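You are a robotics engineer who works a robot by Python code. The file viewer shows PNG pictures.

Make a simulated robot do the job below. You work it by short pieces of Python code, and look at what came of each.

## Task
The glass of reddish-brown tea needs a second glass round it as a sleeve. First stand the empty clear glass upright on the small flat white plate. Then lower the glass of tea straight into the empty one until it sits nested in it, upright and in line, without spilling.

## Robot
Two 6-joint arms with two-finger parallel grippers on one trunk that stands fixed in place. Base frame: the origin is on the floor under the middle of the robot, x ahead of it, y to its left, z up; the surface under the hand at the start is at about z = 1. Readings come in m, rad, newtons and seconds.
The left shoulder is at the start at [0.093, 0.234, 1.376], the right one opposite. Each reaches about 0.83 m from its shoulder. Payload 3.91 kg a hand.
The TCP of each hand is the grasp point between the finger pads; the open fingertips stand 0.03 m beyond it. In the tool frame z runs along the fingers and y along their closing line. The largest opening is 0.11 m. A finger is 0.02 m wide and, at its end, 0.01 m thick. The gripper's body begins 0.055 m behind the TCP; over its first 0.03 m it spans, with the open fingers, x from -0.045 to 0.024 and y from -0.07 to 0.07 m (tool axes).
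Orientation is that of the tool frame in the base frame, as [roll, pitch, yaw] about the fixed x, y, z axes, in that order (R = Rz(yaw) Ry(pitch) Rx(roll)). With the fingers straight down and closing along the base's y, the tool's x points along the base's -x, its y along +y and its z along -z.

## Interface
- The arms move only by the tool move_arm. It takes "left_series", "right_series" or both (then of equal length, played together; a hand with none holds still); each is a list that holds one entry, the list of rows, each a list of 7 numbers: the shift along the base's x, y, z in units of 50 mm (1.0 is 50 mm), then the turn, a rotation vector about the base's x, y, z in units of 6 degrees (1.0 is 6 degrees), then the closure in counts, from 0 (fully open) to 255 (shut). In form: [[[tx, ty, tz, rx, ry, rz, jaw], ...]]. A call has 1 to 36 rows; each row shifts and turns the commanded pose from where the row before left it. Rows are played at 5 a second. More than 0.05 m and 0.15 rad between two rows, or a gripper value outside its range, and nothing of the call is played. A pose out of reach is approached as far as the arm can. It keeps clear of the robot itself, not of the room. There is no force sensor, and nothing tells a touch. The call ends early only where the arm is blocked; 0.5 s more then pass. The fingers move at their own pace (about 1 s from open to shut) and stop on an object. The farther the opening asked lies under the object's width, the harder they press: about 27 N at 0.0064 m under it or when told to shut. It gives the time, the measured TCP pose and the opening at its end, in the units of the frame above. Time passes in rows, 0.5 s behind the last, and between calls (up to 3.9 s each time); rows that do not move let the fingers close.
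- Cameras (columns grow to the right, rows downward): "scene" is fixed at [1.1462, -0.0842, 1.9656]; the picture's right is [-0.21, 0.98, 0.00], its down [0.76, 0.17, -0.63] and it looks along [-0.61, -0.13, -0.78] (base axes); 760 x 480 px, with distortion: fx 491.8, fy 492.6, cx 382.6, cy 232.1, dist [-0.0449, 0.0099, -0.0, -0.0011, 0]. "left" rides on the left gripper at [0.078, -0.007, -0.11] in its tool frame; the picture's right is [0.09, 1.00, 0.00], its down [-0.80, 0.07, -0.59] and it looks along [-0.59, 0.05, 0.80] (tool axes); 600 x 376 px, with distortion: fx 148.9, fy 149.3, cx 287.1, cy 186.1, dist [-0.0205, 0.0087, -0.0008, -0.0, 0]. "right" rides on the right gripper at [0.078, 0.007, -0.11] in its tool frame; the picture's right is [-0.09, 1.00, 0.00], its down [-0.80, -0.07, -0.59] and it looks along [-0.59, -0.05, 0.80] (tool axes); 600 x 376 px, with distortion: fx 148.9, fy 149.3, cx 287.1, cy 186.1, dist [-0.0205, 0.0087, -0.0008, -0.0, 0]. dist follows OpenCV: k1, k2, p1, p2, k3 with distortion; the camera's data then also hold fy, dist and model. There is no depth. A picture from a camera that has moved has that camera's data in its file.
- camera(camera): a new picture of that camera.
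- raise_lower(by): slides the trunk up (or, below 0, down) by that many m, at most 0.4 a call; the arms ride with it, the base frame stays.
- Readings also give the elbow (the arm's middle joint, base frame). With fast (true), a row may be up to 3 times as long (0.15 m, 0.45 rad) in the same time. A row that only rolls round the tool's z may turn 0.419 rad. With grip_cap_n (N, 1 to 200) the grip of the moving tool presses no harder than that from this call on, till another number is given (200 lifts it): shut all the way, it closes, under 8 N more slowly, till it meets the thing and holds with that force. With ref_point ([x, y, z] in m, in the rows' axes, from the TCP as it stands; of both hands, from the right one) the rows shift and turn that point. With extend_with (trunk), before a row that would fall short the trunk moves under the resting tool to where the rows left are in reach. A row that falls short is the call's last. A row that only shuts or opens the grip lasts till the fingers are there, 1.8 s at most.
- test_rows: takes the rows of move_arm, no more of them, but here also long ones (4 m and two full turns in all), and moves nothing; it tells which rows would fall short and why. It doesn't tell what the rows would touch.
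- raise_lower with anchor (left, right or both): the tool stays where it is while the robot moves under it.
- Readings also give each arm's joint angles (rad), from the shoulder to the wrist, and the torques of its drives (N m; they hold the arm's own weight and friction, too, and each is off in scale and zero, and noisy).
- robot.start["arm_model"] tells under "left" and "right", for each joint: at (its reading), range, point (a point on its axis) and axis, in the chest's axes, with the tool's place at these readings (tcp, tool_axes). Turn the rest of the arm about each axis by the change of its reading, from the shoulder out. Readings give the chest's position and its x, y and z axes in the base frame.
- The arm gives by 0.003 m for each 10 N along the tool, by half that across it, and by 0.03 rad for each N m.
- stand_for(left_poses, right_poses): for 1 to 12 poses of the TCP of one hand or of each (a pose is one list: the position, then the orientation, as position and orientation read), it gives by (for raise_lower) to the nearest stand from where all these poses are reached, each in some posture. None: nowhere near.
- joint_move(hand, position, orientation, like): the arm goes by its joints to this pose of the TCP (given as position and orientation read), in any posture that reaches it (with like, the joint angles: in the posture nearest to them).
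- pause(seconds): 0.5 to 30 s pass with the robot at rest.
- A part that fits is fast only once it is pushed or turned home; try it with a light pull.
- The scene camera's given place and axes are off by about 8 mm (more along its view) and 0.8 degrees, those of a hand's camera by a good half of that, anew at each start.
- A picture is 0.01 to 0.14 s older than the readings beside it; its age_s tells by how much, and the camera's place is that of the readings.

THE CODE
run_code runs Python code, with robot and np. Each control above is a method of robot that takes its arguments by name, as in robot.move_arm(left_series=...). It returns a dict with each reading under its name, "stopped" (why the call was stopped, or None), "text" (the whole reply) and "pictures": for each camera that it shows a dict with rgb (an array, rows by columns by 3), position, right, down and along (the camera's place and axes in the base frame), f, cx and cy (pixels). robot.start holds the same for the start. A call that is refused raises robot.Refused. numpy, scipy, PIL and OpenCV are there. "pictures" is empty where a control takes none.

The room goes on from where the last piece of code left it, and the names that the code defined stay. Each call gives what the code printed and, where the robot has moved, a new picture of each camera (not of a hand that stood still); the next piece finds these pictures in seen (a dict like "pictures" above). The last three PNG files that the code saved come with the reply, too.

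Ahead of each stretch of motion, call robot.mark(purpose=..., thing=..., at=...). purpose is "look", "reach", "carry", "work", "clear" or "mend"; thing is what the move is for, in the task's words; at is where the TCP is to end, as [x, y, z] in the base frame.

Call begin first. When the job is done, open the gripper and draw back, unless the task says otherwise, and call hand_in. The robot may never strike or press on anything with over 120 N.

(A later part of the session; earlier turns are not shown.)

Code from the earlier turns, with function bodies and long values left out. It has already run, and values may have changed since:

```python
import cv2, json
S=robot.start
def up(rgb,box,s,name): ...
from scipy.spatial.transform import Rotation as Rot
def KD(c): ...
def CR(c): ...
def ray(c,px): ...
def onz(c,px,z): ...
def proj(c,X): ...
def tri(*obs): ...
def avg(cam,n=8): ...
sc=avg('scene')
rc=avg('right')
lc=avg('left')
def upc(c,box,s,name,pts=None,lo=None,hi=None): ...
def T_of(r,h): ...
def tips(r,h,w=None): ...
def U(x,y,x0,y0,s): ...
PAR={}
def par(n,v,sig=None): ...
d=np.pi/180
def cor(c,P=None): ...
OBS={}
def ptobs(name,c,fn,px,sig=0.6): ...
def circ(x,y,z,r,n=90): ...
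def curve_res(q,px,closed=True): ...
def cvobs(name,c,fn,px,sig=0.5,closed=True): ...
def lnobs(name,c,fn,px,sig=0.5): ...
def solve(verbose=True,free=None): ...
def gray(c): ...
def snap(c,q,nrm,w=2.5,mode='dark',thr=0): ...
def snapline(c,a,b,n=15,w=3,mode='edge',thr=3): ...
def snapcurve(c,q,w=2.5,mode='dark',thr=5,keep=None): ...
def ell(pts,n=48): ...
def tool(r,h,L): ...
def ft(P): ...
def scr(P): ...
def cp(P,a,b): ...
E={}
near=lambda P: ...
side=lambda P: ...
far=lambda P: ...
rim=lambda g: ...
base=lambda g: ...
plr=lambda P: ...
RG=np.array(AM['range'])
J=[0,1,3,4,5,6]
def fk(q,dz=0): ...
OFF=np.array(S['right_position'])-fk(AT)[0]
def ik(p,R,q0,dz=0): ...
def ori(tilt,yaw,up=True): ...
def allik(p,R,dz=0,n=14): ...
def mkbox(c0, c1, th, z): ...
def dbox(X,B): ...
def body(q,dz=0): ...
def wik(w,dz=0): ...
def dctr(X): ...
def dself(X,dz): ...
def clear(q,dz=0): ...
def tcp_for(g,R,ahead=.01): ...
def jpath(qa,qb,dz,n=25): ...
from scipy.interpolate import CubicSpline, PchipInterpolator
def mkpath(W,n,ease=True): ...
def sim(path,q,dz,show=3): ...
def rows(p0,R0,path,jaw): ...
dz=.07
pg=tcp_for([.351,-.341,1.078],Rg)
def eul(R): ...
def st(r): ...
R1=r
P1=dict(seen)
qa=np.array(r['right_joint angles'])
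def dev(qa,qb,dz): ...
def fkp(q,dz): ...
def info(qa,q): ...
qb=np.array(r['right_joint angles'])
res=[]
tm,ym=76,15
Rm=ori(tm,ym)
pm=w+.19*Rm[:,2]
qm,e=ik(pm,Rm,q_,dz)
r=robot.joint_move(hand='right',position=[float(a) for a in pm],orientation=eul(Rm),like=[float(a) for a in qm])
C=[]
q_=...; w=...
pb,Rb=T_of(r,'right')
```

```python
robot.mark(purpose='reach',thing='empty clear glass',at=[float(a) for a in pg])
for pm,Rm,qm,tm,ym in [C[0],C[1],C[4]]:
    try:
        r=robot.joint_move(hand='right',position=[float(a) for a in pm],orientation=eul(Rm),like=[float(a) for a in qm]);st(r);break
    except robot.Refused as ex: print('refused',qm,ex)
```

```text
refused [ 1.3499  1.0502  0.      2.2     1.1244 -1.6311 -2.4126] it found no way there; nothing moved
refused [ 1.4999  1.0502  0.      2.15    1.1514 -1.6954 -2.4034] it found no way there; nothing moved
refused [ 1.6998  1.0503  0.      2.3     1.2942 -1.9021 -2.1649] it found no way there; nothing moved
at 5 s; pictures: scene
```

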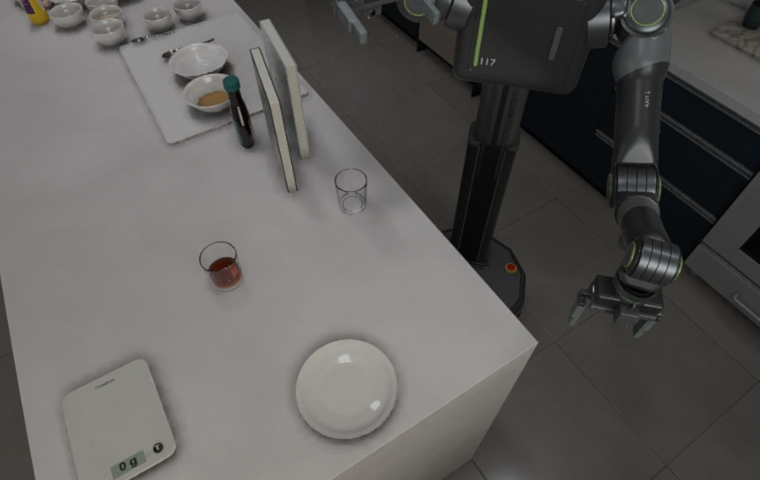

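```python
C=[]
for q in([1.25,.8,0,2.0,.15,-1.65,-2.75],[1.25,.8,0,1.6,.15,-1.3,-2.75],[1.35,.6,0,1.3,.1,-1.25,-2.8],[1.2,.9,0,1.2,.15,-1.0,-2.7]):
    q=np.array(q);p,R=fkp(q,dz);C.append((p,R,q));print(p,R[:,2],R[:,0],info(qb,q),jpath(qb,q,dz,16))
    print('  ',robot.test_rows(right_series=[rows(pb,Rb,[(p,R)],0)])['text'])
    for n in(10,24):
        leg=[fkp(qb+(q-qb)*s,dz) for s in np.arange(1,n+1)/n]
        print('  ',n,robot.test_rows(right_series=[rows(pb,Rb,leg,0)])['text'])
```

```text
[ 0.5711 -0.3699  1.7118] [ 0.9323 -0.336   0.134 ] [-0.1158  0.0739  0.9905] (np.float64(0.075), np.float64(1.712), 14) (array([0.0719, 0.3559, 0.1881]), np.float64(0.04193867532795929), np.float64(0.0))
   right hand would fall short: row 1 (row 1: joint 6 at its end (1 is at the shoulder); short by 0.173 m and 0.855 rad; another posture of the arm reaches the last pose; with extend_with the robot looks for a place from which the rows are in reach)
   10 right hand would fall short: row 2, 8, 9, 10 (row 2: joint 6 at its end (1 is at the shoulder); short by 0.008 m and 0.052 rad; another posture of the arm reaches the last pose; with extend_with the robot looks for a place from which the rows are in reach)
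   24 right hand would fall short: row 20, 21, 22, 23, 24 (row 20: joint 2 at its end (1 is at the shoulder); short by 0.006 m and 0.052 rad; another posture of the arm reaches the last pose; with extend_with the robot looks for a place from which the rows are in reach)
[ 0.6685 -0.4352  1.7063] [ 0.9287 -0.3588  0.0943] [-0.0993  0.0046  0.9951] (np.float64(0.122), np.float64(1.723), 20) (array([0.0719, 0.3559, 0.1881]), np.float64(0.09849582158094404), np.float64(0.0))
   right hand would fall short: row 1 (row 1: joint 2, 6 at its end (1 is at the shoulder); short by 0.214 m and 0.75 rad; another posture of the arm reaches the last pose; with extend_with the robot looks for a place from which the rows are in reach)
   10 right hand would fall short: row 3, 8, 9, 10 (row 3: joint 6 at its end (1 is at the shoulder); short by 0.05 m and 0.175 rad; another posture of the arm reaches the last pose; with extend_with the robot looks for a place from which the rows are in reach)
   24 right hand would fall short: row 19, 20, 21, 22, 23, 24 (row 19: joint 2 at its end (1 is at the shoulder); short by 0.005 m and 0.017 rad; another posture of the arm reaches the last pose; with extend_with the robot looks for a place from which the rows are in reach)
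[ 0.7574 -0.3866  1.6609] [ 0.9542 -0.2841 -0.0942] [ 0.0702 -0.0936  0.9932] (np.float64(0.207), np.float64(1.728), 30) (array([0.0663, 0.3496, 0.1853]), np.float64(0.19641890101797754), np.float64(0.0))
   right hand would fall short: row 1 (row 1: joint 2 at its end (1 is at the shoulder); short by 0.29 m and 0.855 rad; another posture of the arm reaches the last pose; with extend_with the robot looks for a place from which the rows are in reach)
   10 right hand would fall short: row 3, 4, 5, 6, 7, 8, 9, 10 (row 3: joint 6 at its end (1 is at the shoulder); short by 0.053 m and 0.157 rad; another posture of the arm reaches the last pose; with extend_with the robot looks for a place from which the rows are in reach)
   24 right hand would fall short: row 17, 18, 19, 20, 21, 22, 23, 24 (row 17: joint 2 at its end (1 is at the shoulder); short by 0.009 m and 0.017 rad; another posture of the arm reaches the last pose; with extend_with the robot looks for a place from which the rows are in reach)
[ 0.7197 -0.5748  1.6446] [ 0.8648 -0.5021  0.0051] [-0.053  -0.0813  0.9953] (np.float64(0.176), np.float64(1.75), 27) (array([0.0751, 0.3594, 0.1881]), np.float64(0.16093123517269892), np.float64(0.0))
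   right hand would fall short: row 1 (row 1: joint 6 at its end (1 is at the shoulder); short by 0.323 m and 0.925 rad; another posture of the arm reaches the last pose; with extend_with the robot looks for a place from which the rows are in reach)
   10 right hand would fall short: row 9, 10 (row 9: joint 2 at its end (1 is at the shoulder); short by 0.039 m and 0.105 rad; another posture of the arm reaches the last pose; with extend_with the robot looks for a place from which the rows are in reach)
   24 right hand would fall short: row 20, 21, 22, 23, 24 (row 20: joint 2 at its end (1 is at the shoulder); short by 0.003 m and 0.0 rad; another posture of the arm reaches the last pose; with extend_with the robot looks for a place from which the rows are in reach)
at 5 s; pictures: scene
```

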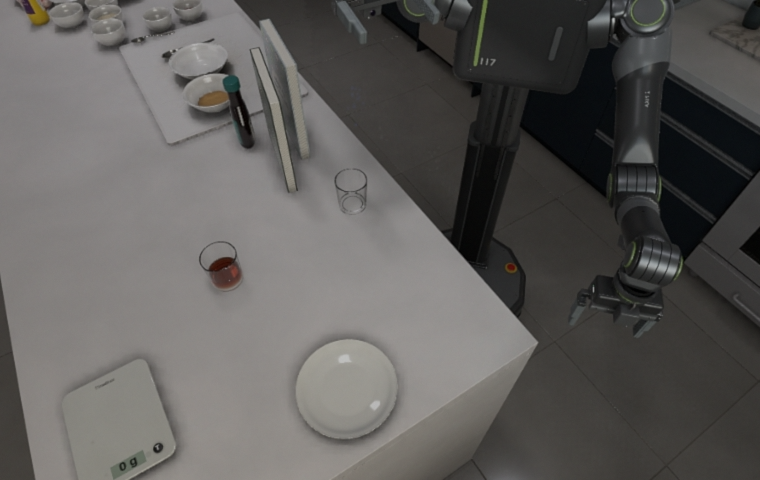

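```python
robot.mark(purpose='reach',thing='empty clear glass',at=[float(a) for a in pg])
for q in([1.2,.75,0,2.0,.15,-1.8,-2.8],[1.25,.8,0,2.0,.15,-1.65,-2.75],[1.25,.8,0,1.6,.15,-1.45,-2.75]):
    qm=np.array(q);pm,Rm=fkp(qm,dz);print(pm,info(qb,qm),jpath(qb,qm,dz,16)[0])
    try:
        r=robot.joint_move(hand='right',position=[float(a) for a in pm],orientation=eul(Rm),like=[float(a) for a in qm]);st(r);break
    except robot.Refused as ex: print('refused',qm,ex)
```

```text
[ 0.5861 -0.3694  1.6541] (np.float64(0.088), np.float64(1.663), 16) [0.0543 0.3373 0.1881]
refused [ 1.2   0.75  0.    2.    0.15 -1.8  -2.8 ] it found no way there; nothing moved
[ 0.5711 -0.3699  1.7118] (np.float64(0.075), np.float64(1.712), 14) [0.0719 0.3559 0.1881]
refused [ 1.25  0.8   0.    2.    0.15 -1.65 -2.75] it found no way there; nothing moved
[ 0.6652 -0.4447  1.6796] (np.float64(0.129), np.float64(1.71), 22) [0.0719 0.3559 0.1881]
refused [ 1.25  0.8   0.    1.6   0.15 -1.45 -2.75] it found no way there; nothing moved
at 5 s; pictures: scene
```

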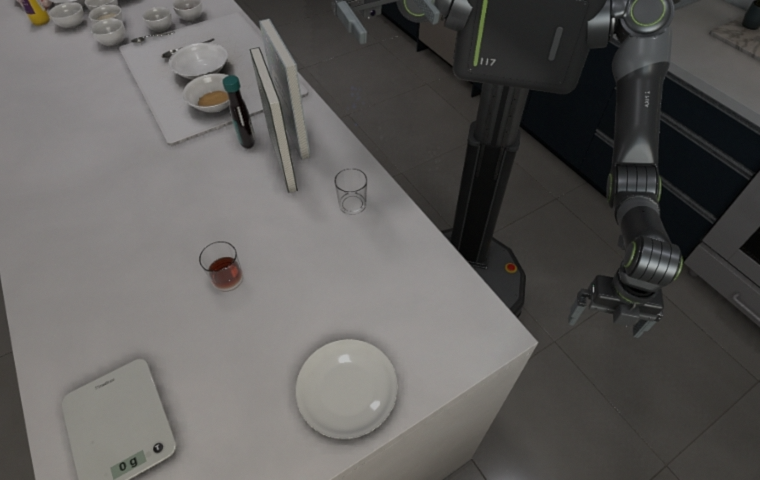

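```python
def qspline(Q,n,wt=np.array([1,1,0,1,.45,.7,.3])):
    Q=np.array(Q,float);s=np.r_[0,np.cumsum(np.linalg.norm(np.diff(Q,axis=0)*wt,axis=1))]
    return PchipInterpolator(s,Q)(np.arange(1,n+1)/n*s[-1])
def jac(q):
    p,R=fkp(q,dz);Jm=np.zeros((6,7))
    for i in J:
        q2=q.copy();q2[i]+=1e-5;p2,R2=fkp(q2,dz);Jm[:,i]=np.r_[p2-p,cv2.Rodrigues(R2@R.T)[0].ravel()]/1e-5
    return p,R,Jm
def dls(path,q,wr,lam,it):
    Q=[];W_=np.r_[1,1,1,wr,wr,wr]
    for p,R in path:
        for k in range(it):
            a,b,Jm=jac(q);e=np.r_[p-a,cv2.Rodrigues(R@b.T)[0].ravel()]*W_;Jm=Jm*W_[:,None]
            if np.linalg.norm(e)<2e-4: break
            dq=Jm.T@np.linalg.solve(Jm@Jm.T+lam**2*np.eye(6),e);dq*=min(1,.2/np.abs(dq).max());q=np.clip(q+dq,RG[:,0],RG[:,1])
        Q.append(q)
    return np.array(Q)
QW=[qb,[.22,2.25,0,2.28,.45,.2,-1.45],[.30,2.05,0,2.29,.1,0,-1.3],[.55,1.65,0,2.29,.1,-.02,-1.55],[.85,1.35,0,2.27,.3,-.6,-1.95],[1.12,.9,0,2.22,.45,-1.45,-2.45],[1.0,.45,0,2.22,.3,-1.85,-2.75]]
Q=qspline(QW,26);leg=[fkp(q,dz) for q in Q]
for q,(p,R) in zip(Q,leg): print(q.round(2),p.round(3),R[:,2].round(2),R[:,0].round(2),clear(q,dz).round(3))
rw=np.array(rows(pb,Rb,leg,0));print(np.linalg.norm(rw[:,:3],axis=1).round(2),np.linalg.norm(rw[:,3:6],axis=1).round(2))
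print(robot.test_rows(right_series=[rw.tolist()])['text'])
for wr,lam,it in((.2,.02,10),(.3,.05,30),(1,.05,20),(.5,.01,20)):
    D=dls(leg,qb.copy(),wr,lam,it);print(wr,lam,it,np.abs(D-Q).max(0).round(2),D[-1].round(2))
```

```text
[ 0.18  2.41  0.    2.26  1.27  0.25 -2.08] [ 0.458 -0.219  1.576] [ 0.72  0.66 -0.22] [0.17 0.14 0.98] [0.261 0.396 0.19 ]
[ 0.19  2.38  0.    2.27  1.01  0.25 -1.85] [ 0.452 -0.219  1.565] [ 0.69  0.68 -0.26] [0.2  0.17 0.97] [0.259 0.396 0.193]
[ 0.2   2.34  0.    2.27  0.77  0.23 -1.66] [ 0.448 -0.221  1.556] [ 0.67  0.69 -0.28] [0.2  0.19 0.96] [0.255 0.396 0.198]
[ 0.21  2.28  0.    2.28  0.57  0.21 -1.52] [ 0.446 -0.225  1.551] [ 0.66  0.69 -0.29] [0.18 0.22 0.96] [0.251 0.396 0.203]
[ 0.23  2.23  0.    2.28  0.38  0.18 -1.42] [ 0.448 -0.231  1.548] [ 0.67  0.69 -0.27] [0.13 0.25 0.96] [0.245 0.396 0.208]
[ 0.26  2.14  0.    2.29  0.19  0.07 -1.33] [ 0.459 -0.243  1.558] [ 0.74  0.65 -0.19] [0.03 0.25 0.97] [0.234 0.396 0.216]
[ 0.3   2.05  0.    2.29  0.1  -0.   -1.3 ] [ 0.464 -0.25   1.575] [ 0.76  0.64 -0.08] [-0.06  0.19  0.98] [0.218 0.397 0.224]
[ 0.36  1.94  0.    2.29  0.1  -0.01 -1.33] [ 0.46  -0.248  1.591] [0.74 0.67 0.02] [-0.13  0.11  0.98] [0.196 0.397 0.232]
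[ 0.43  1.82  0.    2.29  0.1  -0.01 -1.4 ] [ 0.453 -0.244  1.612] [0.69 0.71 0.14] [-0.24  0.05  0.97] [0.169 0.397 0.24 ]
[ 0.5   1.71  0.    2.29  0.1  -0.01 -1.49] [ 0.444 -0.238  1.633] [0.64 0.73 0.25] [-0.36 -0.01  0.93] [0.14  0.397 0.241]
[ 0.57  1.63  0.    2.29  0.1  -0.03 -1.57] [ 0.435 -0.234  1.654] [0.58 0.73 0.35] [-0.46 -0.05  0.88] [0.12  0.394 0.24 ]
[ 0.64  1.56  0.    2.29  0.13 -0.1  -1.66] [ 0.434 -0.239  1.677] [0.57 0.69 0.44] [-0.54 -0.09  0.84] [0.106 0.39  0.243]
[ 0.71  1.49  0.    2.28  0.18 -0.23 -1.74] [ 0.44  -0.252  1.701] [0.6  0.6  0.52] [-0.59 -0.11  0.8 ] [0.096 0.387 0.242]
[ 0.77  1.44  0.    2.28  0.24 -0.39 -1.83] [ 0.449 -0.269  1.719] [0.65 0.49 0.58] [-0.61 -0.12  0.78] [0.088 0.384 0.24 ]
[ 0.83  1.38  0.    2.27  0.29 -0.55 -1.92] [ 0.46  -0.285  1.73 ] [0.7  0.38 0.6 ] [-0.61 -0.12  0.78] [0.081 0.378 0.237]
[ 0.88  1.31  0.    2.27  0.32 -0.68 -2.  ] [ 0.469 -0.296  1.736] [0.74 0.29 0.61] [-0.6  -0.12  0.79] [0.073 0.37  0.234]
[ 0.94  1.24  0.    2.26  0.35 -0.82 -2.08] [ 0.479 -0.305  1.74 ] [0.78 0.21 0.59] [-0.58 -0.12  0.81] [0.07  0.364 0.231]
[ 1.    1.18  0.    2.25  0.38 -0.96 -2.16] [ 0.49  -0.312  1.739] [0.83 0.14 0.55] [-0.54 -0.11  0.84] [0.072 0.361 0.227]
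[ 1.05  1.11  0.    2.24  0.41 -1.11 -2.24] [ 0.502 -0.315  1.734] [0.87 0.08 0.48] [-0.48 -0.1   0.87] [0.074 0.358 0.223]
[ 1.09  1.04  0.    2.23  0.43 -1.24 -2.32] [ 0.514 -0.313  1.723] [0.91 0.04 0.4 ] [-0.4  -0.09  0.91] [0.07  0.355 0.218]
[ 1.11  0.96  0.    2.22  0.45 -1.37 -2.4 ] [ 0.527 -0.307  1.705] [0.95 0.02 0.31] [-0.31 -0.08  0.95] [0.065 0.348 0.213]
[ 1.12  0.87  0.    2.22  0.45 -1.48 -2.47] [ 0.541 -0.296  1.679] [0.98 0.02 0.21] [-0.21 -0.06  0.98] [0.059 0.336 0.207]
[ 1.11  0.78  0.    2.22  0.43 -1.59 -2.54] [ 0.554 -0.283  1.649] [0.99 0.02 0.1 ] [-0.1  -0.04  0.99] [0.058 0.318 0.199]
[ 1.09  0.68  0.    2.22  0.4  -1.68 -2.62] [ 0.567 -0.268  1.613] [ 1.    0.02 -0.01] [ 0.01 -0.02  1.  ] [0.064 0.296 0.19 ]
[ 1.05  0.57  0.    2.22  0.36 -1.77 -2.68] [ 0.577 -0.251  1.572] [ 0.99  0.03 -0.12] [ 0.12 -0.    0.99] [0.08  0.27  0.178]
[ 1.    0.45  0.    2.22  0.3  -1.85 -2.75] [ 0.583 -0.233  1.527] [ 0.97  0.04 -0.24] [0.24 0.01 0.97] [0.103 0.24  0.164]
[0.3  0.25 0.19 0.14 0.12 0.38 0.37 0.34 0.44 0.48 0.45 0.48 0.55 0.54
 0.44 0.32 0.28 0.25 0.26 0.34 0.46 0.61 0.72 0.81 0.9  0.99] [0.65 0.49 0.32 0.32 0.58 1.24 1.1  1.07 1.27 1.33 1.15 1.06 1.22 1.29
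 1.17 0.92 0.9  0.9  0.92 0.94 0.99 1.02 1.04 1.06 1.11 1.17]
right hand would fall short: row 7, 12, 13, 14, 15, 16, 17, 18, 23, 24, 25, 26 (row 7: the arm can't take that pose from this posture; short by 0.006 m and 0.035 rad; another posture of the arm reaches the last pose; with extend_with the robot looks for a place from which the rows are in reach)
0.2 0.02 10 [0.9  0.46 0.   0.68 2.3  1.65 1.65] [ 0.98  0.55  0.    2.21  0.48 -1.75 -2.96]
0.3 0.05 30 [1.49 2.12 0.   0.59 2.76 2.74 1.61] [-0.3   2.57  0.    1.9   1.5   0.49 -2.74]
1 0.05 20 [1.69 2.12 0.   0.67 2.76 3.   1.67] [-0.41  2.57  0.    2.07  2.11  0.89 -2.99]
0.5 0.01 20 [0.93 0.75 0.   0.77 2.3  1.99 1.7 ] [ 0.97  0.35  0.    2.25  0.1  -1.81 -3.  ]
at 5 s; pictures: scene
```

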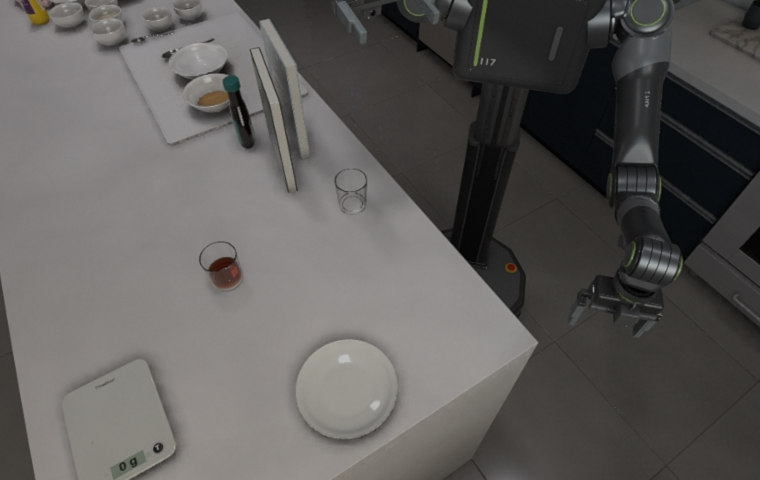

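```python
robot.mark(purpose='reach',thing='empty clear glass',at=[float(a) for a in pg])
for q in([1.25,.8,0,2.0,.15,-1.65,-2.75],[1.25,.8,0,1.6,.15,-1.45,-2.75],[1.4,.55,0,1.5,.2,-1.5,-2.7]):
    qm=np.array(q);pm,Rm=fkp(qm,dz);print(pm,info(qb,qm),jpath(qb,qm,dz,16)[0],[x.round(2) for x in allik(pm,Rm,dz,8)])
    try:
        r=robot.joint_move(hand='right',position=[float(a) for a in pm],orientation=eul(Rm));st(r);break
    except robot.Refused as ex: print('refused',qm,ex)
```

```text
[ 0.5711 -0.3699  1.7118] (np.float64(0.075), np.float64(1.712), 14) [0.0719 0.3559 0.1881] [array([ 1.25,  0.8 ,  0.  ,  2.  ,  0.15, -1.65, -2.75])]
refused [ 1.25  0.8   0.    2.    0.15 -1.65 -2.75] it found no way there; nothing moved
[ 0.6652 -0.4447  1.6796] (np.float64(0.129), np.float64(1.71), 22) [0.0719 0.3559 0.1881] [array([ 1.25,  0.8 ,  0.  ,  1.6 ,  0.15, -1.45, -2.75])]
refused [ 1.25  0.8   0.    1.6   0.15 -1.45 -2.75] it found no way there; nothing moved
[ 0.7086 -0.311   1.6877] (np.float64(0.188), np.float64(1.71), 26) [0.0699 0.3537 0.1808] [array([ 1.4 ,  0.55,  0.  ,  1.5 ,  0.2 , -1.5 , -2.7 ])]
refused [ 1.4   0.55  0.    1.5   0.2  -1.5  -2.7 ] it found no way there; nothing moved
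at 5 s; pictures: scene
```

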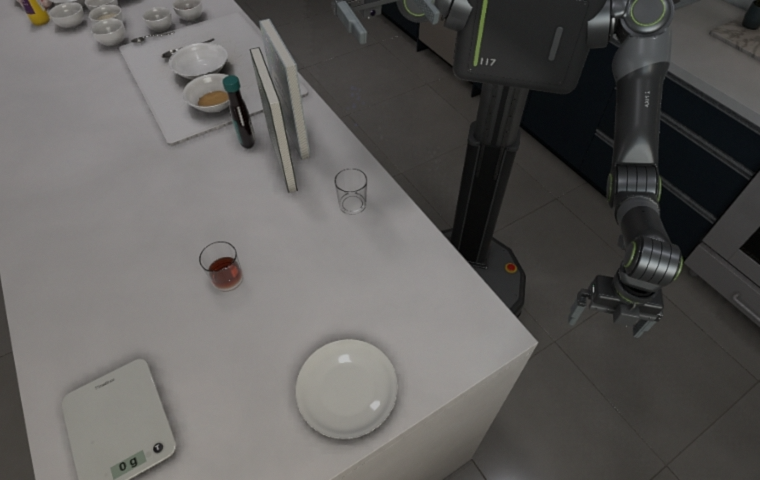

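```python
try: robot.joint_move(hand='right',position=[1.6,-.3,1.6],orientation=eul(Rm))
except robot.Refused as ex: print('far:',ex)
def rv(M): return Rot.from_matrix(M).as_rotvec()
def jac(q):
    p,R=fkp(q,dz);Jm=np.zeros((6,7))
    for i in J:
        q2=q.copy();q2[i]+=1e-3;p2,R2=fkp(q2,dz);Jm[:,i]=np.r_[p2-p,rv(R2@R.T)]/1e-3
    return p,R,Jm
for wr,lam,it in((.2,.02,10),(.3,.05,30),(1,.05,20),(.5,.01,20)):
    D=dls(leg,qb.copy(),wr,lam,it);print(wr,lam,it,np.abs(D-Q).max(0).round(2),D[-1].round(2))
print('model vs reading',fkp(qb,dz)[0]-pb,rv(fkp(qb,dz)[1]@Rb.T))
print([m for m in dir(robot) if not m.startswith('_')])
```

```text
far: it found no way there; nothing moved
0.2 0.02 10 [0.01 0.01 0.   0.   0.21 0.   0.21] [ 1.    0.45  0.    2.22  0.3  -1.85 -2.75]
0.3 0.05 30 [0.01 0.01 0.   0.   0.27 0.   0.27] [ 1.    0.45  0.    2.22  0.3  -1.85 -2.75]
1 0.05 20 [0.01 0.02 0.   0.   0.31 0.01 0.31] [ 1.    0.45  0.    2.22  0.3  -1.85 -2.75]
0.5 0.01 20 [0.   0.   0.   0.   0.12 0.   0.12] [ 1.    0.45  0.    2.22  0.3  -1.85 -2.75]
model vs reading [-0.0008  0.001   0.0011] [ 0.001  -0.004   0.0007]
['Refused', 'start']
at 5 s; pictures: scene
```

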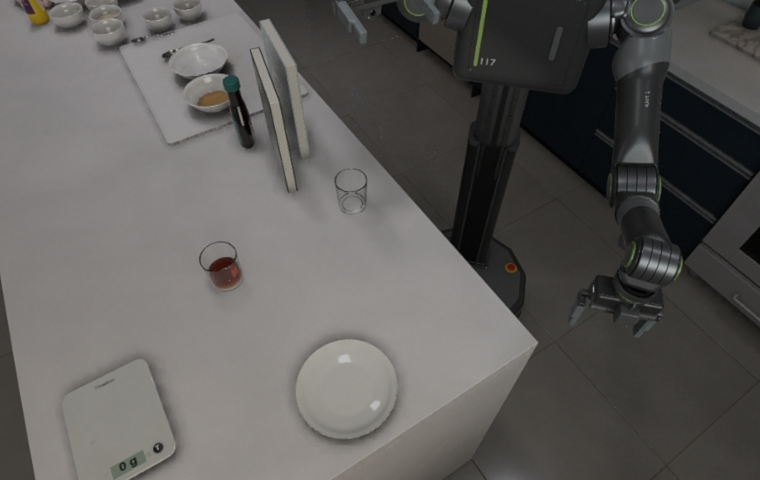

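```python
import time,re
def trial(QW,n,tail=True):
    Q=qspline(QW,n);leg=[fkp(q,dz) for q in Q]
    t=robot.test_rows(right_series=[rows(pb,Rb,leg,0)])['text']
    return Q,leg,t
t0=time.time()
for j5 in(-.3,.1,.5,.9,1.3):
  for j6a,j6b in((.15,.15),(.08,.08),(.1,-.1),(-.1,-.1),(-.2,-.2)):
    QW=[qb,[.30,2.1,0,2.29,j5,j6a,-1.2-j5],[.55,1.65,0,2.29,j5,j6b,-1.45-j5],[.85,1.35,0,2.27,.3+.4*j5,-.6,-1.95-.4*j5],[1.12,.9,0,2.22,.6,-1.45,-2.5],[1.0,.45,0,2.22,.3,-1.85,-2.75]]
    Q,leg,t=trial(QW,30);print(j5,j6a,j6b,t[:170])
print(time.time()-t0)
```

```text
-0.3 0.15 0.15 right hand would fall short: row 15, 16, 17, 18, 19, 20, 21, 22, 23, 24, 25, 26, 27, 28, 29, 30 (row 15: joint 6 at its end (1 is at the shoulder); short by 0.009 m and 0
-0.3 0.08 0.08 right hand would fall short: row 15, 16, 17, 18, 19, 20, 25, 26, 27, 28, 29, 30 (row 15: joint 6 at its end (1 is at the shoulder); short by 0.018 m and 0.105 rad; anothe
-0.3 0.1 -0.1 right hand would fall short: row 13, 14, 15, 16, 17, 18, 19, 24, 25, 26, 27, 28, 29, 30 (row 13: joint 6 at its end (1 is at the shoulder); short by 0.012 m and 0.07 rad;
-0.3 -0.1 -0.1 right hand would fall short: row 5, 6, 7, 14, 15, 16, 17, 18, 19, 24, 25, 26, 27, 28, 29, 30 (row 5: the arm can't take that pose from this posture; short by 0.006 m and 
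-0.3 -0.2 -0.2 right hand would fall short: row 4, 5, 8, 14, 15, 16, 17, 18, 20, 24, 25, 26, 27, 28, 29, 30 (row 4: the arm can't take that pose from this posture; short by 0.008 m and 
0.1 0.15 0.15 right hand would fall short: row 15, 16, 17, 18, 19, 21, 26, 27, 28, 29, 30 (row 15: joint 6 at its end (1 is at the shoulder); short by 0.025 m and 0.14 rad; another pos
0.1 0.08 0.08 right hand would fall short: row 14, 15, 16, 17, 18, 19, 25, 26, 27, 28, 29, 30 (row 14: joint 6 at its end (1 is at the shoulder); short by 0.006 m and 0.035 rad; anothe
0.1 0.1 -0.1 right hand would fall short: row 12, 13, 14, 15, 16, 17, 18, 20, 25, 26, 27, 28, 29, 30 (row 12: joint 6 at its end (1 is at the shoulder); short by 0.008 m and 0.052 rad
0.1 -0.1 -0.1 right hand would fall short: row 5, 7, 14, 15, 16, 17, 18, 20, 25, 26, 27, 28, 29, 30 (row 5: the arm can't take that pose from this posture; short by 0.008 m and 0.052 r
0.1 -0.2 -0.2 right hand would fall short: row 4, 5, 6, 8, 14, 15, 16, 17, 18, 24, 25, 26, 27, 28, 29, 30 (row 4: the arm can't take that pose from this posture; short by 0.004 m and 0
0.5 0.15 0.15 right hand would fall short: row 14, 15, 16, 17, 18, 19, 21, 26, 27, 28, 29, 30 (row 14: joint 6 at its end (1 is at the shoulder); short by 0.009 m and 0.07 rad; another
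0.5 0.08 0.08 right hand would fall short: row 14, 15, 16, 17, 18, 19, 21, 26, 27, 28, 29, 30 (row 14: joint 6 at its end (1 is at the shoulder); short by 0.018 m and 0.105 rad; anothe
0.5 0.1 -0.1 right hand would fall short: row 12, 13, 14, 15, 16, 17, 18, 20, 25, 26, 27, 28, 29, 30 (row 12: joint 6 at its end (1 is at the shoulder); short by 0.013 m and 0.07 rad;
0.5 -0.1 -0.1 right hand would fall short: row 4, 6, 14, 15, 16, 17, 18, 20, 25, 26, 27, 28, 29, 30 (row 4: the arm can't take that pose from this posture; short by 0.006 m and 0.035 r
0.5 -0.2 -0.2 right hand would fall short: row 21, 22, 23, 24, 25, 26, 27, 28, 29, 30 (row 21: joint 2 at its end (1 is at the shoulder); short by 0.008 m and 0.052 rad; another postur
0.9 0.15 0.15 right hand would fall short: row 14, 15, 16, 17, 18, 19, 21, 26, 27, 28, 29, 30 (row 14: joint 6 at its end (1 is at the shoulder); short by 0.018 m and 0.122 rad; anothe
0.9 0.08 0.08 right hand would fall short: row 13, 14, 15, 16, 17, 18, 19, 21, 26, 27, 28, 29, 30 (row 13: joint 6 at its end (1 is at the shoulder); short by 0.004 m and 0.035 rad; an
0.9 0.1 -0.1 right hand would fall short: row 12, 13, 14, 15, 16, 18, 20, 25, 26, 27, 28, 29, 30 (row 12: joint 6 at its end (1 is at the shoulder); short by 0.01 m and 0.052 rad; ano
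0.9 -0.1 -0.1 right hand would fall short: row 4, 13, 14, 15, 16, 18, 20, 24, 25, 26, 27, 28, 29, 30 (row 4: the arm can't take that pose from this posture; short by 0.007 m and 0.052 
0.9 -0.2 -0.2 right hand would fall short: row 3, 4, 5, 15, 16, 19, 23, 24, 25, 26, 27, 28, 29, 30 (row 3: joint 6 at its end (1 is at the shoulder); short by 0.005 m and 0.035 rad; an
1.3 0.15 0.15 right hand would fall short: row 14, 15, 16, 17, 18, 19, 20, 22, 26, 27, 28, 29, 30 (row 14: joint 6 at its end (1 is at the shoulder); short by 0.015 m and 0.105 rad; an
1.3 0.08 0.08 right hand would fall short: row 14, 15, 16, 17, 18, 19, 21, 26, 27, 28, 29, 30 (row 14: joint 6 at its end (1 is at the shoulder); short by 0.014 m and 0.105 rad; anothe
1.3 0.1 -0.1 right hand would fall short: row 13, 14, 15, 16, 17, 18, 20, 25, 26, 27, 28, 29, 30 (row 13: joint 6 at its end (1 is at the shoulder); short by 0.01 m and 0.07 rad; anot
1.3 -0.1 -0.1 right hand would fall short: row 8 (row 8: the arm can't take that pose from this posture; short by 0.008 m and 0.052 rad; another posture of the arm reaches the last pos
1.3 -0.2 -0.2 right hand would fall short: row 8, 9, 21, 22, 23, 24, 25, 26, 27, 28, 29, 30 (row 8: the arm can't take that pose from this posture; short by 0.006 m and 0.035 rad; anot
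6.878627300262451
at 5 s; pictures: scene
```

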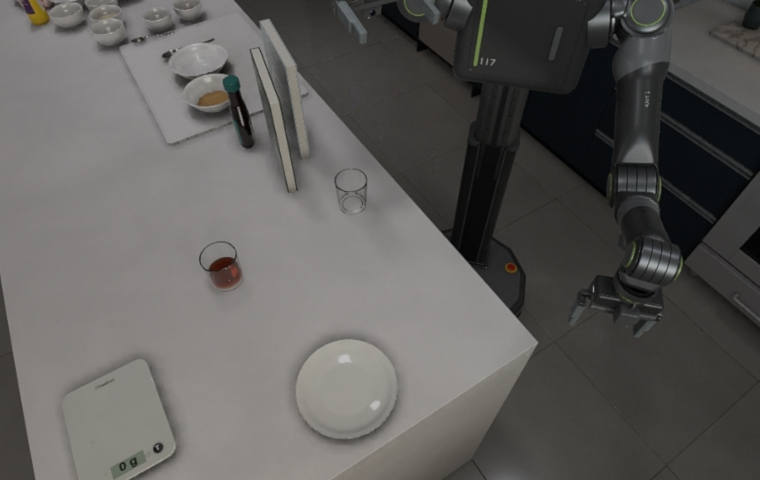

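```python
def fold_normal(q):
    q=q.copy();w=fk(q,dz)[2][5];Jm=[]
    for i in(0,1,3):
        q2=q.copy();q2[i]+=1e-4;Jm.append((fk(q2,dz)[2][5]-w)/1e-4)
    u,s,vt=np.linalg.svd(np.array(Jm).T);n=u[:,2];return n*np.sign(-n[1]),s
print([(j2,fold_normal(np.array([.5,j2,0,2.28,0,0,0]))[1][2].round(4)) for j2 in(1.8,1.84,1.86,1.88,1.92)])
NF=fold_normal(np.array([.55,1.86,0,2.28,0,0,0]))[0];print(NF)
def mk(QW,n,off,wd=.25):
    Q=qspline(QW,n);leg=[]
    for q in Q:
        p,R=fkp(q,dz);qq=q.copy();qq[1]=1.86
        leg.append((p+fold_normal(qq)[0]*off*np.exp(-((q[1]-1.86)/wd)**2),R))
    return Q,leg
def short(leg,p=None,R=None):
    t=robot.test_rows(right_series=[rows(pb if p is None else p,Rb if R is None else R,leg,0)])['text']
    m=re.search(r'short: row ([\d, ]+)\(',t);return [int(a) for a in m.group(1).replace(',',' ').split()] if m else t
for j6a,j6b in((-.1,-.1),(-.25,-.3),(-.25,-.55)):
  for off in(0,.002,.004,.006,.009):
    s=''
    for j5 in(1.2,1.5):
      QW=[qb,[.40,2.1,0,2.28,j5,j6a,-2.35],[.7,1.62,0,2.28,j5-.1,j6b,-2.4],[.95,1.27,0,2.26,1.0,-.95,-2.45],[1.12,.9,0,2.22,.75,-1.5,-2.5],[1.0,.45,0,2.22,.35,-1.85,-2.75]]
      Q,leg=mk(QW,28,off);s+=' | %s'%short(leg)
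    print(j6a,j6b,off,s)
```

```text
[(1.8, np.float64(0.0114)), (1.84, np.float64(0.0047)), (1.86, np.float64(0.0013)), (1.88, np.float64(0.002)), (1.92, np.float64(0.0087))]
[-0.6992 -0.6756 -0.2339]
-0.1 -0.1 0  | [20, 21, 22, 23, 24, 25, 26, 27, 28] | every row is in reach
-0.1 -0.1 0.002  | every row is in reach | every row is in reach
-0.1 -0.1 0.004  | every row is in reach | every row is in reach
-0.1 -0.1 0.006  | [7] | [6, 7]
-0.1 -0.1 0.009  | [6, 7] | [6, 7]
-0.25 -0.3 0  | [9, 20, 21, 22, 23, 24, 25, 26, 27, 28] | [9, 10, 19, 20, 21, 22, 23, 24, 25, 26, 27, 28]
-0.25 -0.3 0.002  | every row is in reach | every row is in reach
-0.25 -0.3 0.004  | [8] | every row is in reach
-0.25 -0.3 0.006  | [8] | [7]
-0.25 -0.3 0.009  | [7, 8] | [7, 8]
-0.25 -0.55 0  | [11, 20, 21, 22, 23, 24, 25, 26, 27, 28] | [11, 12, 13, 14, 21, 22, 23, 24, 25, 26, 27, 28]
-0.25 -0.55 0.002  | every row is in reach | every row is in reach
-0.25 -0.55 0.004  | [8] | every row is in reach
-0.25 -0.55 0.006  | [9] | every row is in reach
-0.25 -0.55 0.009  | [7, 8] | [7, 8]
at 5 s; pictures: scene
```

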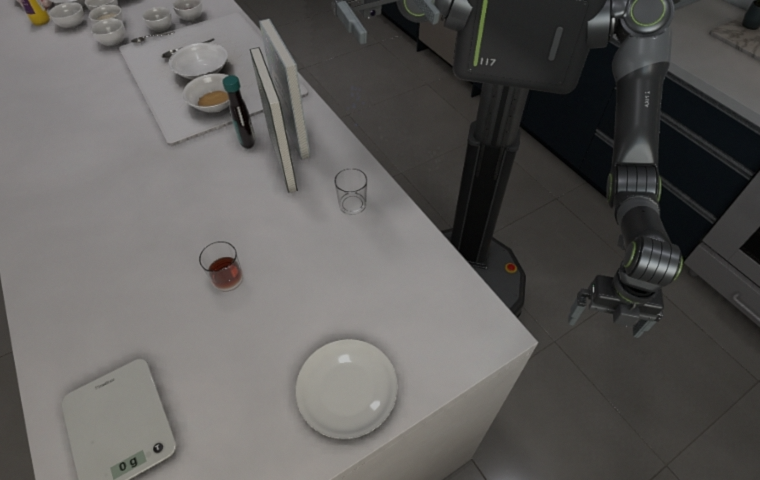

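```python
QW=[qb,[.42,2.1,0,2.28,1.5,-.25,-2.35],[.75,1.62,0,2.28,1.4,-.5,-2.4],[1.02,1.27,0,2.26,1.05,-1.0,-2.45],[1.18,.9,0,2.22,.75,-1.52,-2.5],[1.08,.5,0,2.22,.4,-1.85,-2.72]]
Q,leg=mk(QW,25,.003)
pe,Re=leg[-1];te=np.arccos(-Re[2,2])/d;ye=np.arctan2(Re[1,2],Re[0,2])/d;print(pe,te,ye)
tail=mkpath([[*pe,te,ye],[.575,-.235,1.42,70,-2],[.553,-.262,1.30,65,-7]],9,ease=(1e-3,.45))
path=leg+tail
rw=np.array(rows(pb,Rb,path,0));print(np.linalg.norm(rw[:,:3],axis=1).round(2),np.linalg.norm(rw[:,3:6],axis=1).round(2))
print('clear',np.min([clear(q,dz) for q in Q],0),'zmax',max(p[2] for p,R in leg));sim(tail,Q[-1],dz,3)
res=short(path);print(res)
if res=='every row is in reach' and np.linalg.norm(rw[:,:3],axis=1).max()<1 and np.linalg.norm(rw[:,3:6],axis=1).max()<1.43:
    robot.mark(purpose='reach',thing='empty clear glass',at=[float(a) for a in pg])
    r=robot.move_arm(right_series=[rw.tolist()]);st(r);print(path[-1][0],rv(T_of(r,'right')[1]@path[-1][1].T))
```

```text
[ 0.5728 -0.2239  1.5629] 78.78157694782973 5.965078163263747
[0.26 0.25 0.2  0.15 0.14 0.17 0.22 0.26 0.27 0.24 0.17 0.17 0.2  0.23
 0.22 0.18 0.18 0.17 0.18 0.24 0.35 0.43 0.51 0.6  0.7  0.7  0.71 0.71
 0.71 0.72 0.7  0.59 0.39 0.14] [0.62 0.5  0.36 0.24 0.27 0.46 0.62 0.68 0.63 0.48 0.32 0.48 0.64 0.7
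 0.64 0.49 0.5  0.52 0.54 0.54 0.53 0.55 0.6  0.67 0.76 0.56 0.51 0.47
 0.43 0.39 0.34 0.26 0.16 0.05]
clear [0.0769 0.2708 0.1726] zmax 1.6850755445681347
2 [ 0.575 -0.231  1.457] e0.000 [ 0.84  0.33  0.    2.29  0.15 -1.86 -2.83] [0.123 0.178 0.138] dq0.09
5 [ 0.567 -0.248  1.353] e0.000 [ 0.55  0.21  0.    2.32 -0.01 -1.71 -2.9 ] [0.149 0.099 0.095] dq0.10
8 [ 0.553 -0.262  1.3  ] e0.000 [ 0.39  0.19  0.    2.32 -0.04 -1.6  -2.9 ] [0.148 0.069 0.077] dq0.02
max err 0.0000 min clear [0.1074 0.0694 0.0774] max dq 0.10
every row is in reach
stopped None t 12.9 p [0.5499, -0.2617, 1.3002] w 0.1101 
 q [0.391, 0.197, 0.0, 2.337, -0.038, -1.604, -2.909] tau [10.92, 1.97, 0.19, 3.57, -0.38, 0.8, 0.0] elbow [0.2394, -0.2952, 1.1325] chest [0.0054, -0.0003, 1.4401]
[ 0.553 -0.262  1.3  ] [-0.0078  0.0013  0.0063]
at 13 s; pictures: scene, right
```

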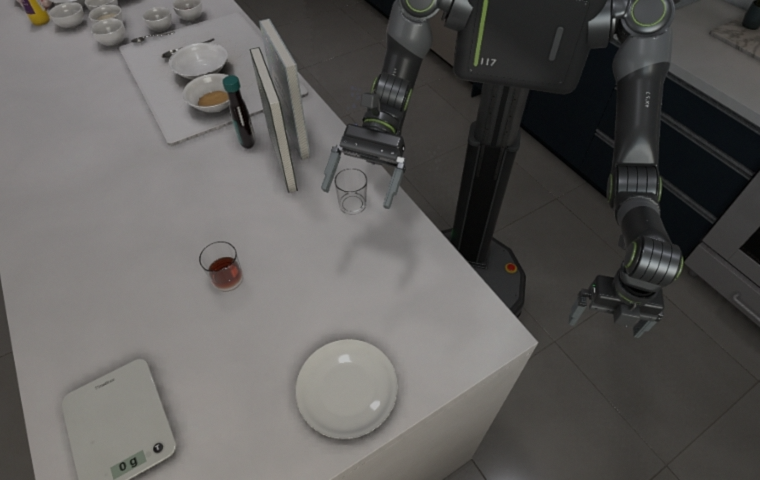

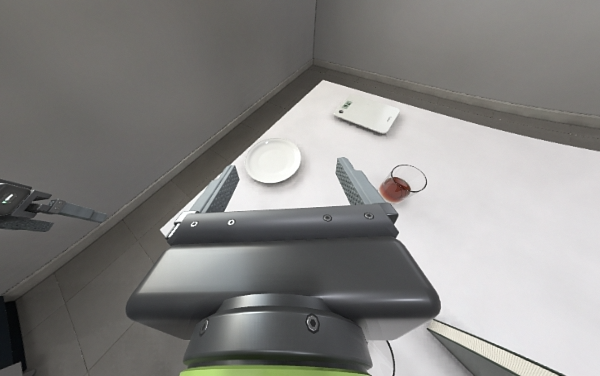

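```python
R3=r
# commanded pose: the joint move's target plus the rows played
Rc0=ori(80,40);pc=np.array([0.4642,-0.2229,1.587])+(path[-1][0]-pb);Rc=path[-1][1]@Rb.T@Rc0
print(pc,rv(T_of(r,'right')[1]@Rc.T))
rc3=avg('right',4);rc3['n']='right';sc3=avg('scene',4);sc3['n']='scene'
def ov(c,names=('ge','gt')):
    e=cor(c);o=[((255,0,0),proj(e,rim(g)(PAR)[::2])) for g in names]+[((0,160,0),proj(e,base(g)(PAR)[::2])) for g in names]+[((0,0,255),proj(e,plr(PAR)[::2]))]
    return o
upc(rc3,(235,128,315,198),13,'a.png',ov(rc3),lo=120,hi=255)
upc(rc3,(370,155,440,215),15,'b.png',ov(rc3))
upc(sc3,(310,110,420,220),10,'c.png',[((255,0,0),proj(cor(sc3),tips(R3,'right')))])
print(proj(cor(rc3),cp(PAR,0,PAR['ctr'][4])))
```

```text
[ 0.5505 -0.2608  1.3009] [-0.0052  0.0002  0.0005]
[[319.7298  80.396 ]]
at 13 s; pictures: a.png, b.png, c.png
```

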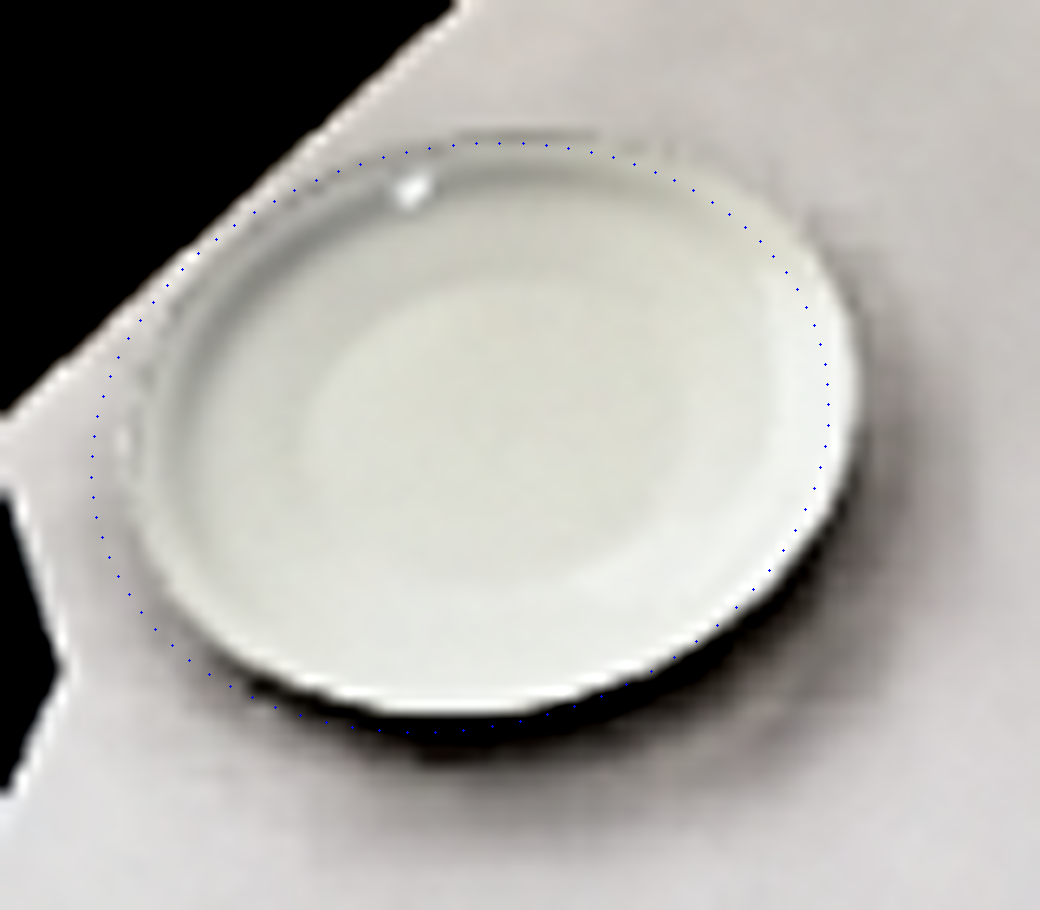

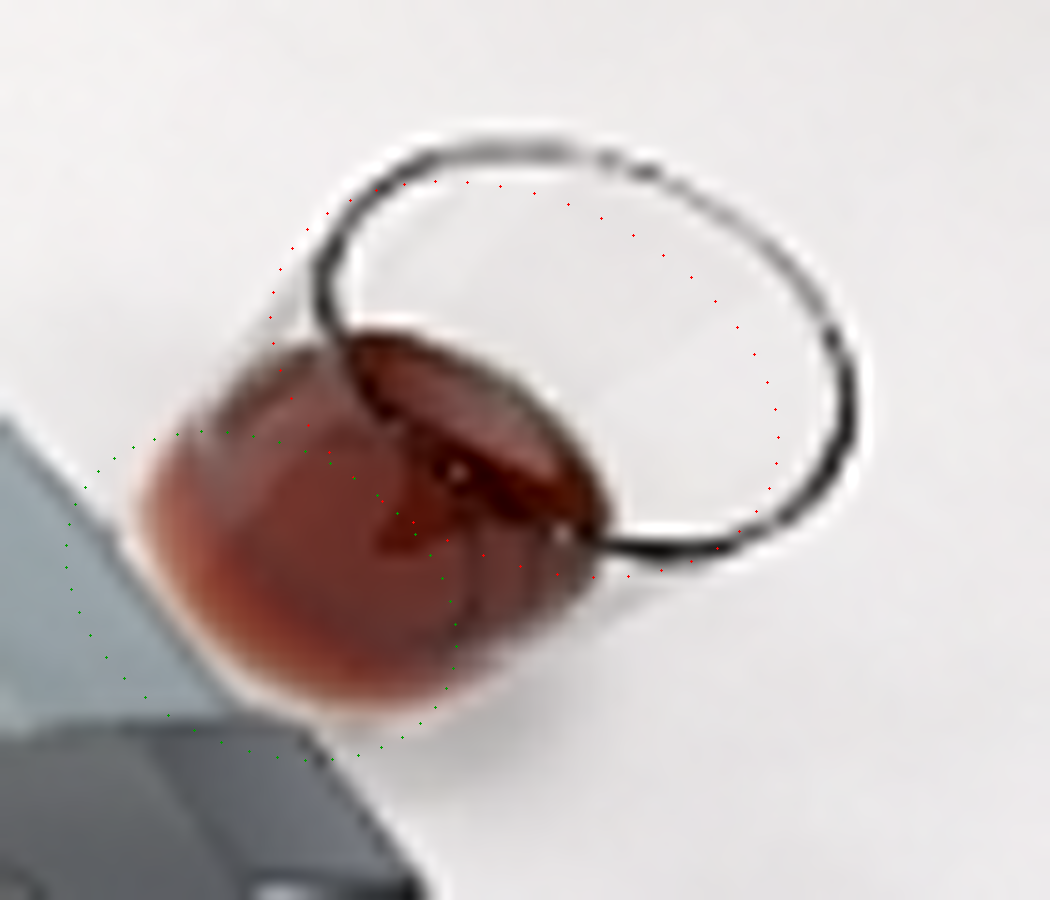

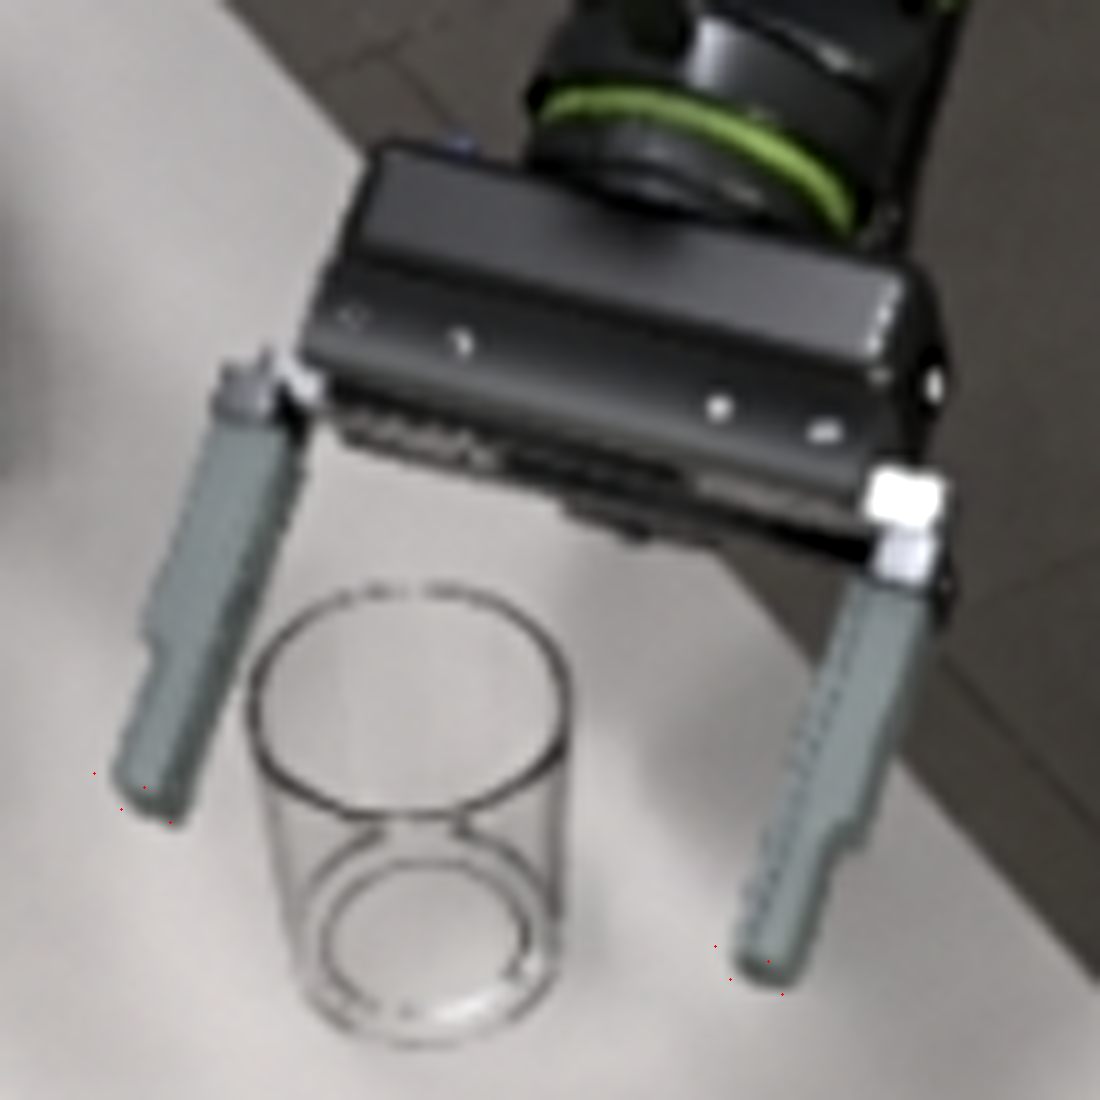

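```python
VP={}
def view(name,r,h='right',sig=(.001,.004)):
    par(name,np.zeros(6),[sig[0]]*3+[sig[1]]*3);VP[name]=T_of(r,h)
def vpose(name,P):
    p,R=VP[name];o=P[name];return p+o[:3],Rot.from_rotvec(o[3:]).as_matrix()@R
def vtool(name,P,L):
    p,R=vpose(name,P);return p+np.array(L)@R.T
def cor(c,P=None):
    P=PAR if P is None else P
    o=P[c['n']]; M=CR(c); pos=np.array(c['position'])+o[:3]@M
    M2=Rot.from_rotvec(o[3:]).as_matrix().T@M
    if c.get('v'):
        v=P[c['v']];Rv=Rot.from_rotvec(v[3:]).as_matrix();p=VP[c['v']][0]
        pos=p+v[:3]+Rv@(pos-p);M2=M2@Rv.T
    e=dict(c); e['position']=pos; e['right'],e['down'],e['along']=M2
    return e
view('v0',S);view('v0l',S,'left');view('v1',R1);view('v1l',R1,'left');view('v3',R3)
rc['v']='v0';lc['v']='v0l';rc3['v']='v3'
ptobs('s_rt',sc,lambda P:vtool('v0',P,[[-P['fing'][0],-.0595,P['fing'][1]],[-P['fing'][0],.0595,P['fing'][1]]]),[(315.2,78.3),(370.2,85.7)],.7)
ptobs('s_lt',sc,lambda P:vtool('v0l',P,[[-P['fing'][0],-.0595,P['fing'][1]],[-P['fing'][0],.0595,P['fing'][1]]]),[(560.1,340.9),(621.4,352.7)],.7)
ptobs('r_t',rc,lambda P:vtool('v0',P,ft(P)),[(234.6,164.9),(239.2,178.6),(336.8,157.6),(335.2,172.3)])
ptobs('l_t',lc,lambda P:vtool('v0l',P,ft(P)),[(232.9,155.4),(235.6,171.4),(345.8,164.9),(339.8,179.6)])
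ptobs('r_s',rc,lambda P:vtool('v0',P,scr(P)),[U(x,y,170,200,7) for x,y in[(170,167),(430,156),(1102,123),(1393,107)]],.4)
ptobs('l_s',lc,lambda P:vtool('v0l',P,scr(P)),[U(x,y,170,210,7) for x,y in[(125,113),(479,135),(1296,186),(1608,201)]],.4)
del OBS['b2r'],OBS['b2s'],PAR['b2']
ptobs('s3_s',sc3,lambda P:vtool('v3',P,scr(P)),[U(x,y,310,110,10) for x,y in[(825,431),(719,407),(460,342),(352,316)]],.5)
ptobs('s3_t',sc3,lambda P:vtool('v3',P,[[0,-.0595,P['fing'][1]],[0,.0595,P['fing'][1]]]),[U(767,972,310,110,10),U(152,803,310,110,10)],.7)
E['t3']=snapcurve(rc3,ell([U(x,y,370,155,15) for x,y in[(322,285),(400,178),(520,150),(680,190),(810,295),(848,400),(790,510),(670,550),(365,390)]]),1.5,keep=lambda q:~((q[:,1]>177)&(q[:,0]<411)))
cvobs('t3',rc3,rim('gt'),E['t3'],.3)
cvobs('p3',rc3,plr,[U(x,y,235,128,13) for x,y in[(520,134),(680,155),(800,235),(860,370),(835,510),(740,617),(600,690),(450,715),(300,688),(190,620),(130,480),(165,320),(300,195)]],.5)
E['3s']=snapline(rc3,(232,163),(320,83));E['3f']=snapline(rc3,(328,82),(595,148),w=4)
lnobs('3s',rc3,side,E['3s']);lnobs('3f',rc3,far,E['3f'])
# the views after the trunk rose
r1=dict(P1['right']);r1.update(n='right',v='v1');l1=dict(P1['left']);l1.update(n='left',v='v1l')
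E['e1']=snapcurve(r1,proj(cor(r1),rim('ge')(PAR))[::2],2);cvobs('e1',r1,rim('ge'),E['e1'],.3)
def snapl3(c,fn,ts,w=3):
    a,b=fn(PAR);q=proj(cor(c),a+np.array(ts)[:,None]*(b-a));e=np.gradient(q,axis=0);e/=np.linalg.norm(e,axis=1)[:,None]
    return snap(c,q,np.c_[-e[:,1],e[:,0]],w,'edge',8)
E['1n']=snapl3(r1,near,np.linspace(.03,.85,15));lnobs('1n',r1,near,E['1n'])
E['1ln']=snapl3(l1,near,np.linspace(.01,.25,15));lnobs('1ln',l1,near,E['1ln'])
t0=time.time();solve();print(time.time()-t0)
upc(l1,(0,145,140,245),9,'a.png',ov(l1),lo=120,hi=255)
upc(sc3,(285,330,410,445),9,'b.png',ov(sc3),lo=120,hi=175)
```

```text
scene [-0.0003  0.0063  0.0038 -0.0164 -0.0031 -0.0076] +- [0.0031 0.0035 0.0022 0.0032 0.0029 0.0018]
right [ 0.004   0.0022 -0.006   0.01   -0.008  -0.0093] +- [0.0003 0.0008 0.0009 0.0028 0.0022 0.0021]
left [-0.0044 -0.0024  0.0075 -0.0033 -0.0004 -0.005 ] +- [0.0003 0.0008 0.0009 0.0039 0.0028 0.002 ]
fing [0.009  0.0295] +- [0.0002 0.0009]
scr [ 0.0222 -0.0637  0.0455  0.025 ] +- [0.0006 0.001  0.0005 0.0003]
ctr [ 0.6367  0.1395  1.0002 -2.3561  0.9543] +- [0.0011 0.001  0.0015 0.0022 0.0026]
b1 [ 0.3376 -0.4982  1.2853] +- [0.0014 0.0015 0.002 ]
ge [ 0.3512 -0.3434  0.0892  0.0385  0.0354] +- [0.001  0.0009 0.0009 0.0002 0.0004]
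gt [ 0.6341 -0.5652  0.0892  0.0388  0.0353] +- [0.0013 0.0014 0.0012 0.0002 0.0008]
pl [ 0.8234 -0.2285  0.0186  0.0994] +- [0.0012 0.0011 0.0009 0.0004]
v0 [ 0.0004  0.0001 -0.0005 -0.0006 -0.      0.0013] +- [0.0009 0.0008 0.0009 0.0024 0.0029 0.0029]
v0l [ 0.0003 -0.0004  0.0006 -0.0021  0.0017  0.0002] +- [0.0009 0.0009 0.0009 0.0032 0.0036 0.0029]
v1 [-0.0001  0.0001 -0.0001 -0.0002  0.0004 -0.0007] +- [0.0009 0.0009 0.001  0.003  0.0031 0.0033]
v1l [-0.0001  0.0001 -0.      0.0001  0.0003  0.0002] +- [0.0009 0.0009 0.001  0.0037 0.0039 0.0037]
v3 [-0.0006  0.0001  0.0002  0.0029  0.0006  0.001 ] +- [0.0009 0.0008 0.0008 0.0028 0.0032 0.003 ]
{'s_rt': 0.68, 's_lt': 0.57, 'r_t': 0.34, 'l_t': 0.62, 'r_s': 0.16, 'l_s': 0.28, 'sn': 0.21, 'ss': 0.06, 'sf': 0.17, 'rn': 0.15, 'rf': 0.17, 'ln': 0.1, 'lf': 0.21, 'rcn': 0.67, 'lcn': 0.36, 'scn': 0.39, 'lcf': 0.44, 'b1s': 0.7, 'b1r': 0.38, 'es': 0.29, 'er': 0.21, 'ts': 0.27, 'ebs': 0.4, 'ebr': 0.95, 'tbs': 0.67, 'ps': 0.23, 'pl': 1.37, 's3_s': 0.38, 's3_t': 0.66, 't3': 0.31, 'p3': 0.29, '3s': 0.13, '3f': 0.22, 'e1': 0.27, '1n': 0.15, '1ln': 0.14}
20.688042163848877
at 13 s; pictures: a.png, b.png
```

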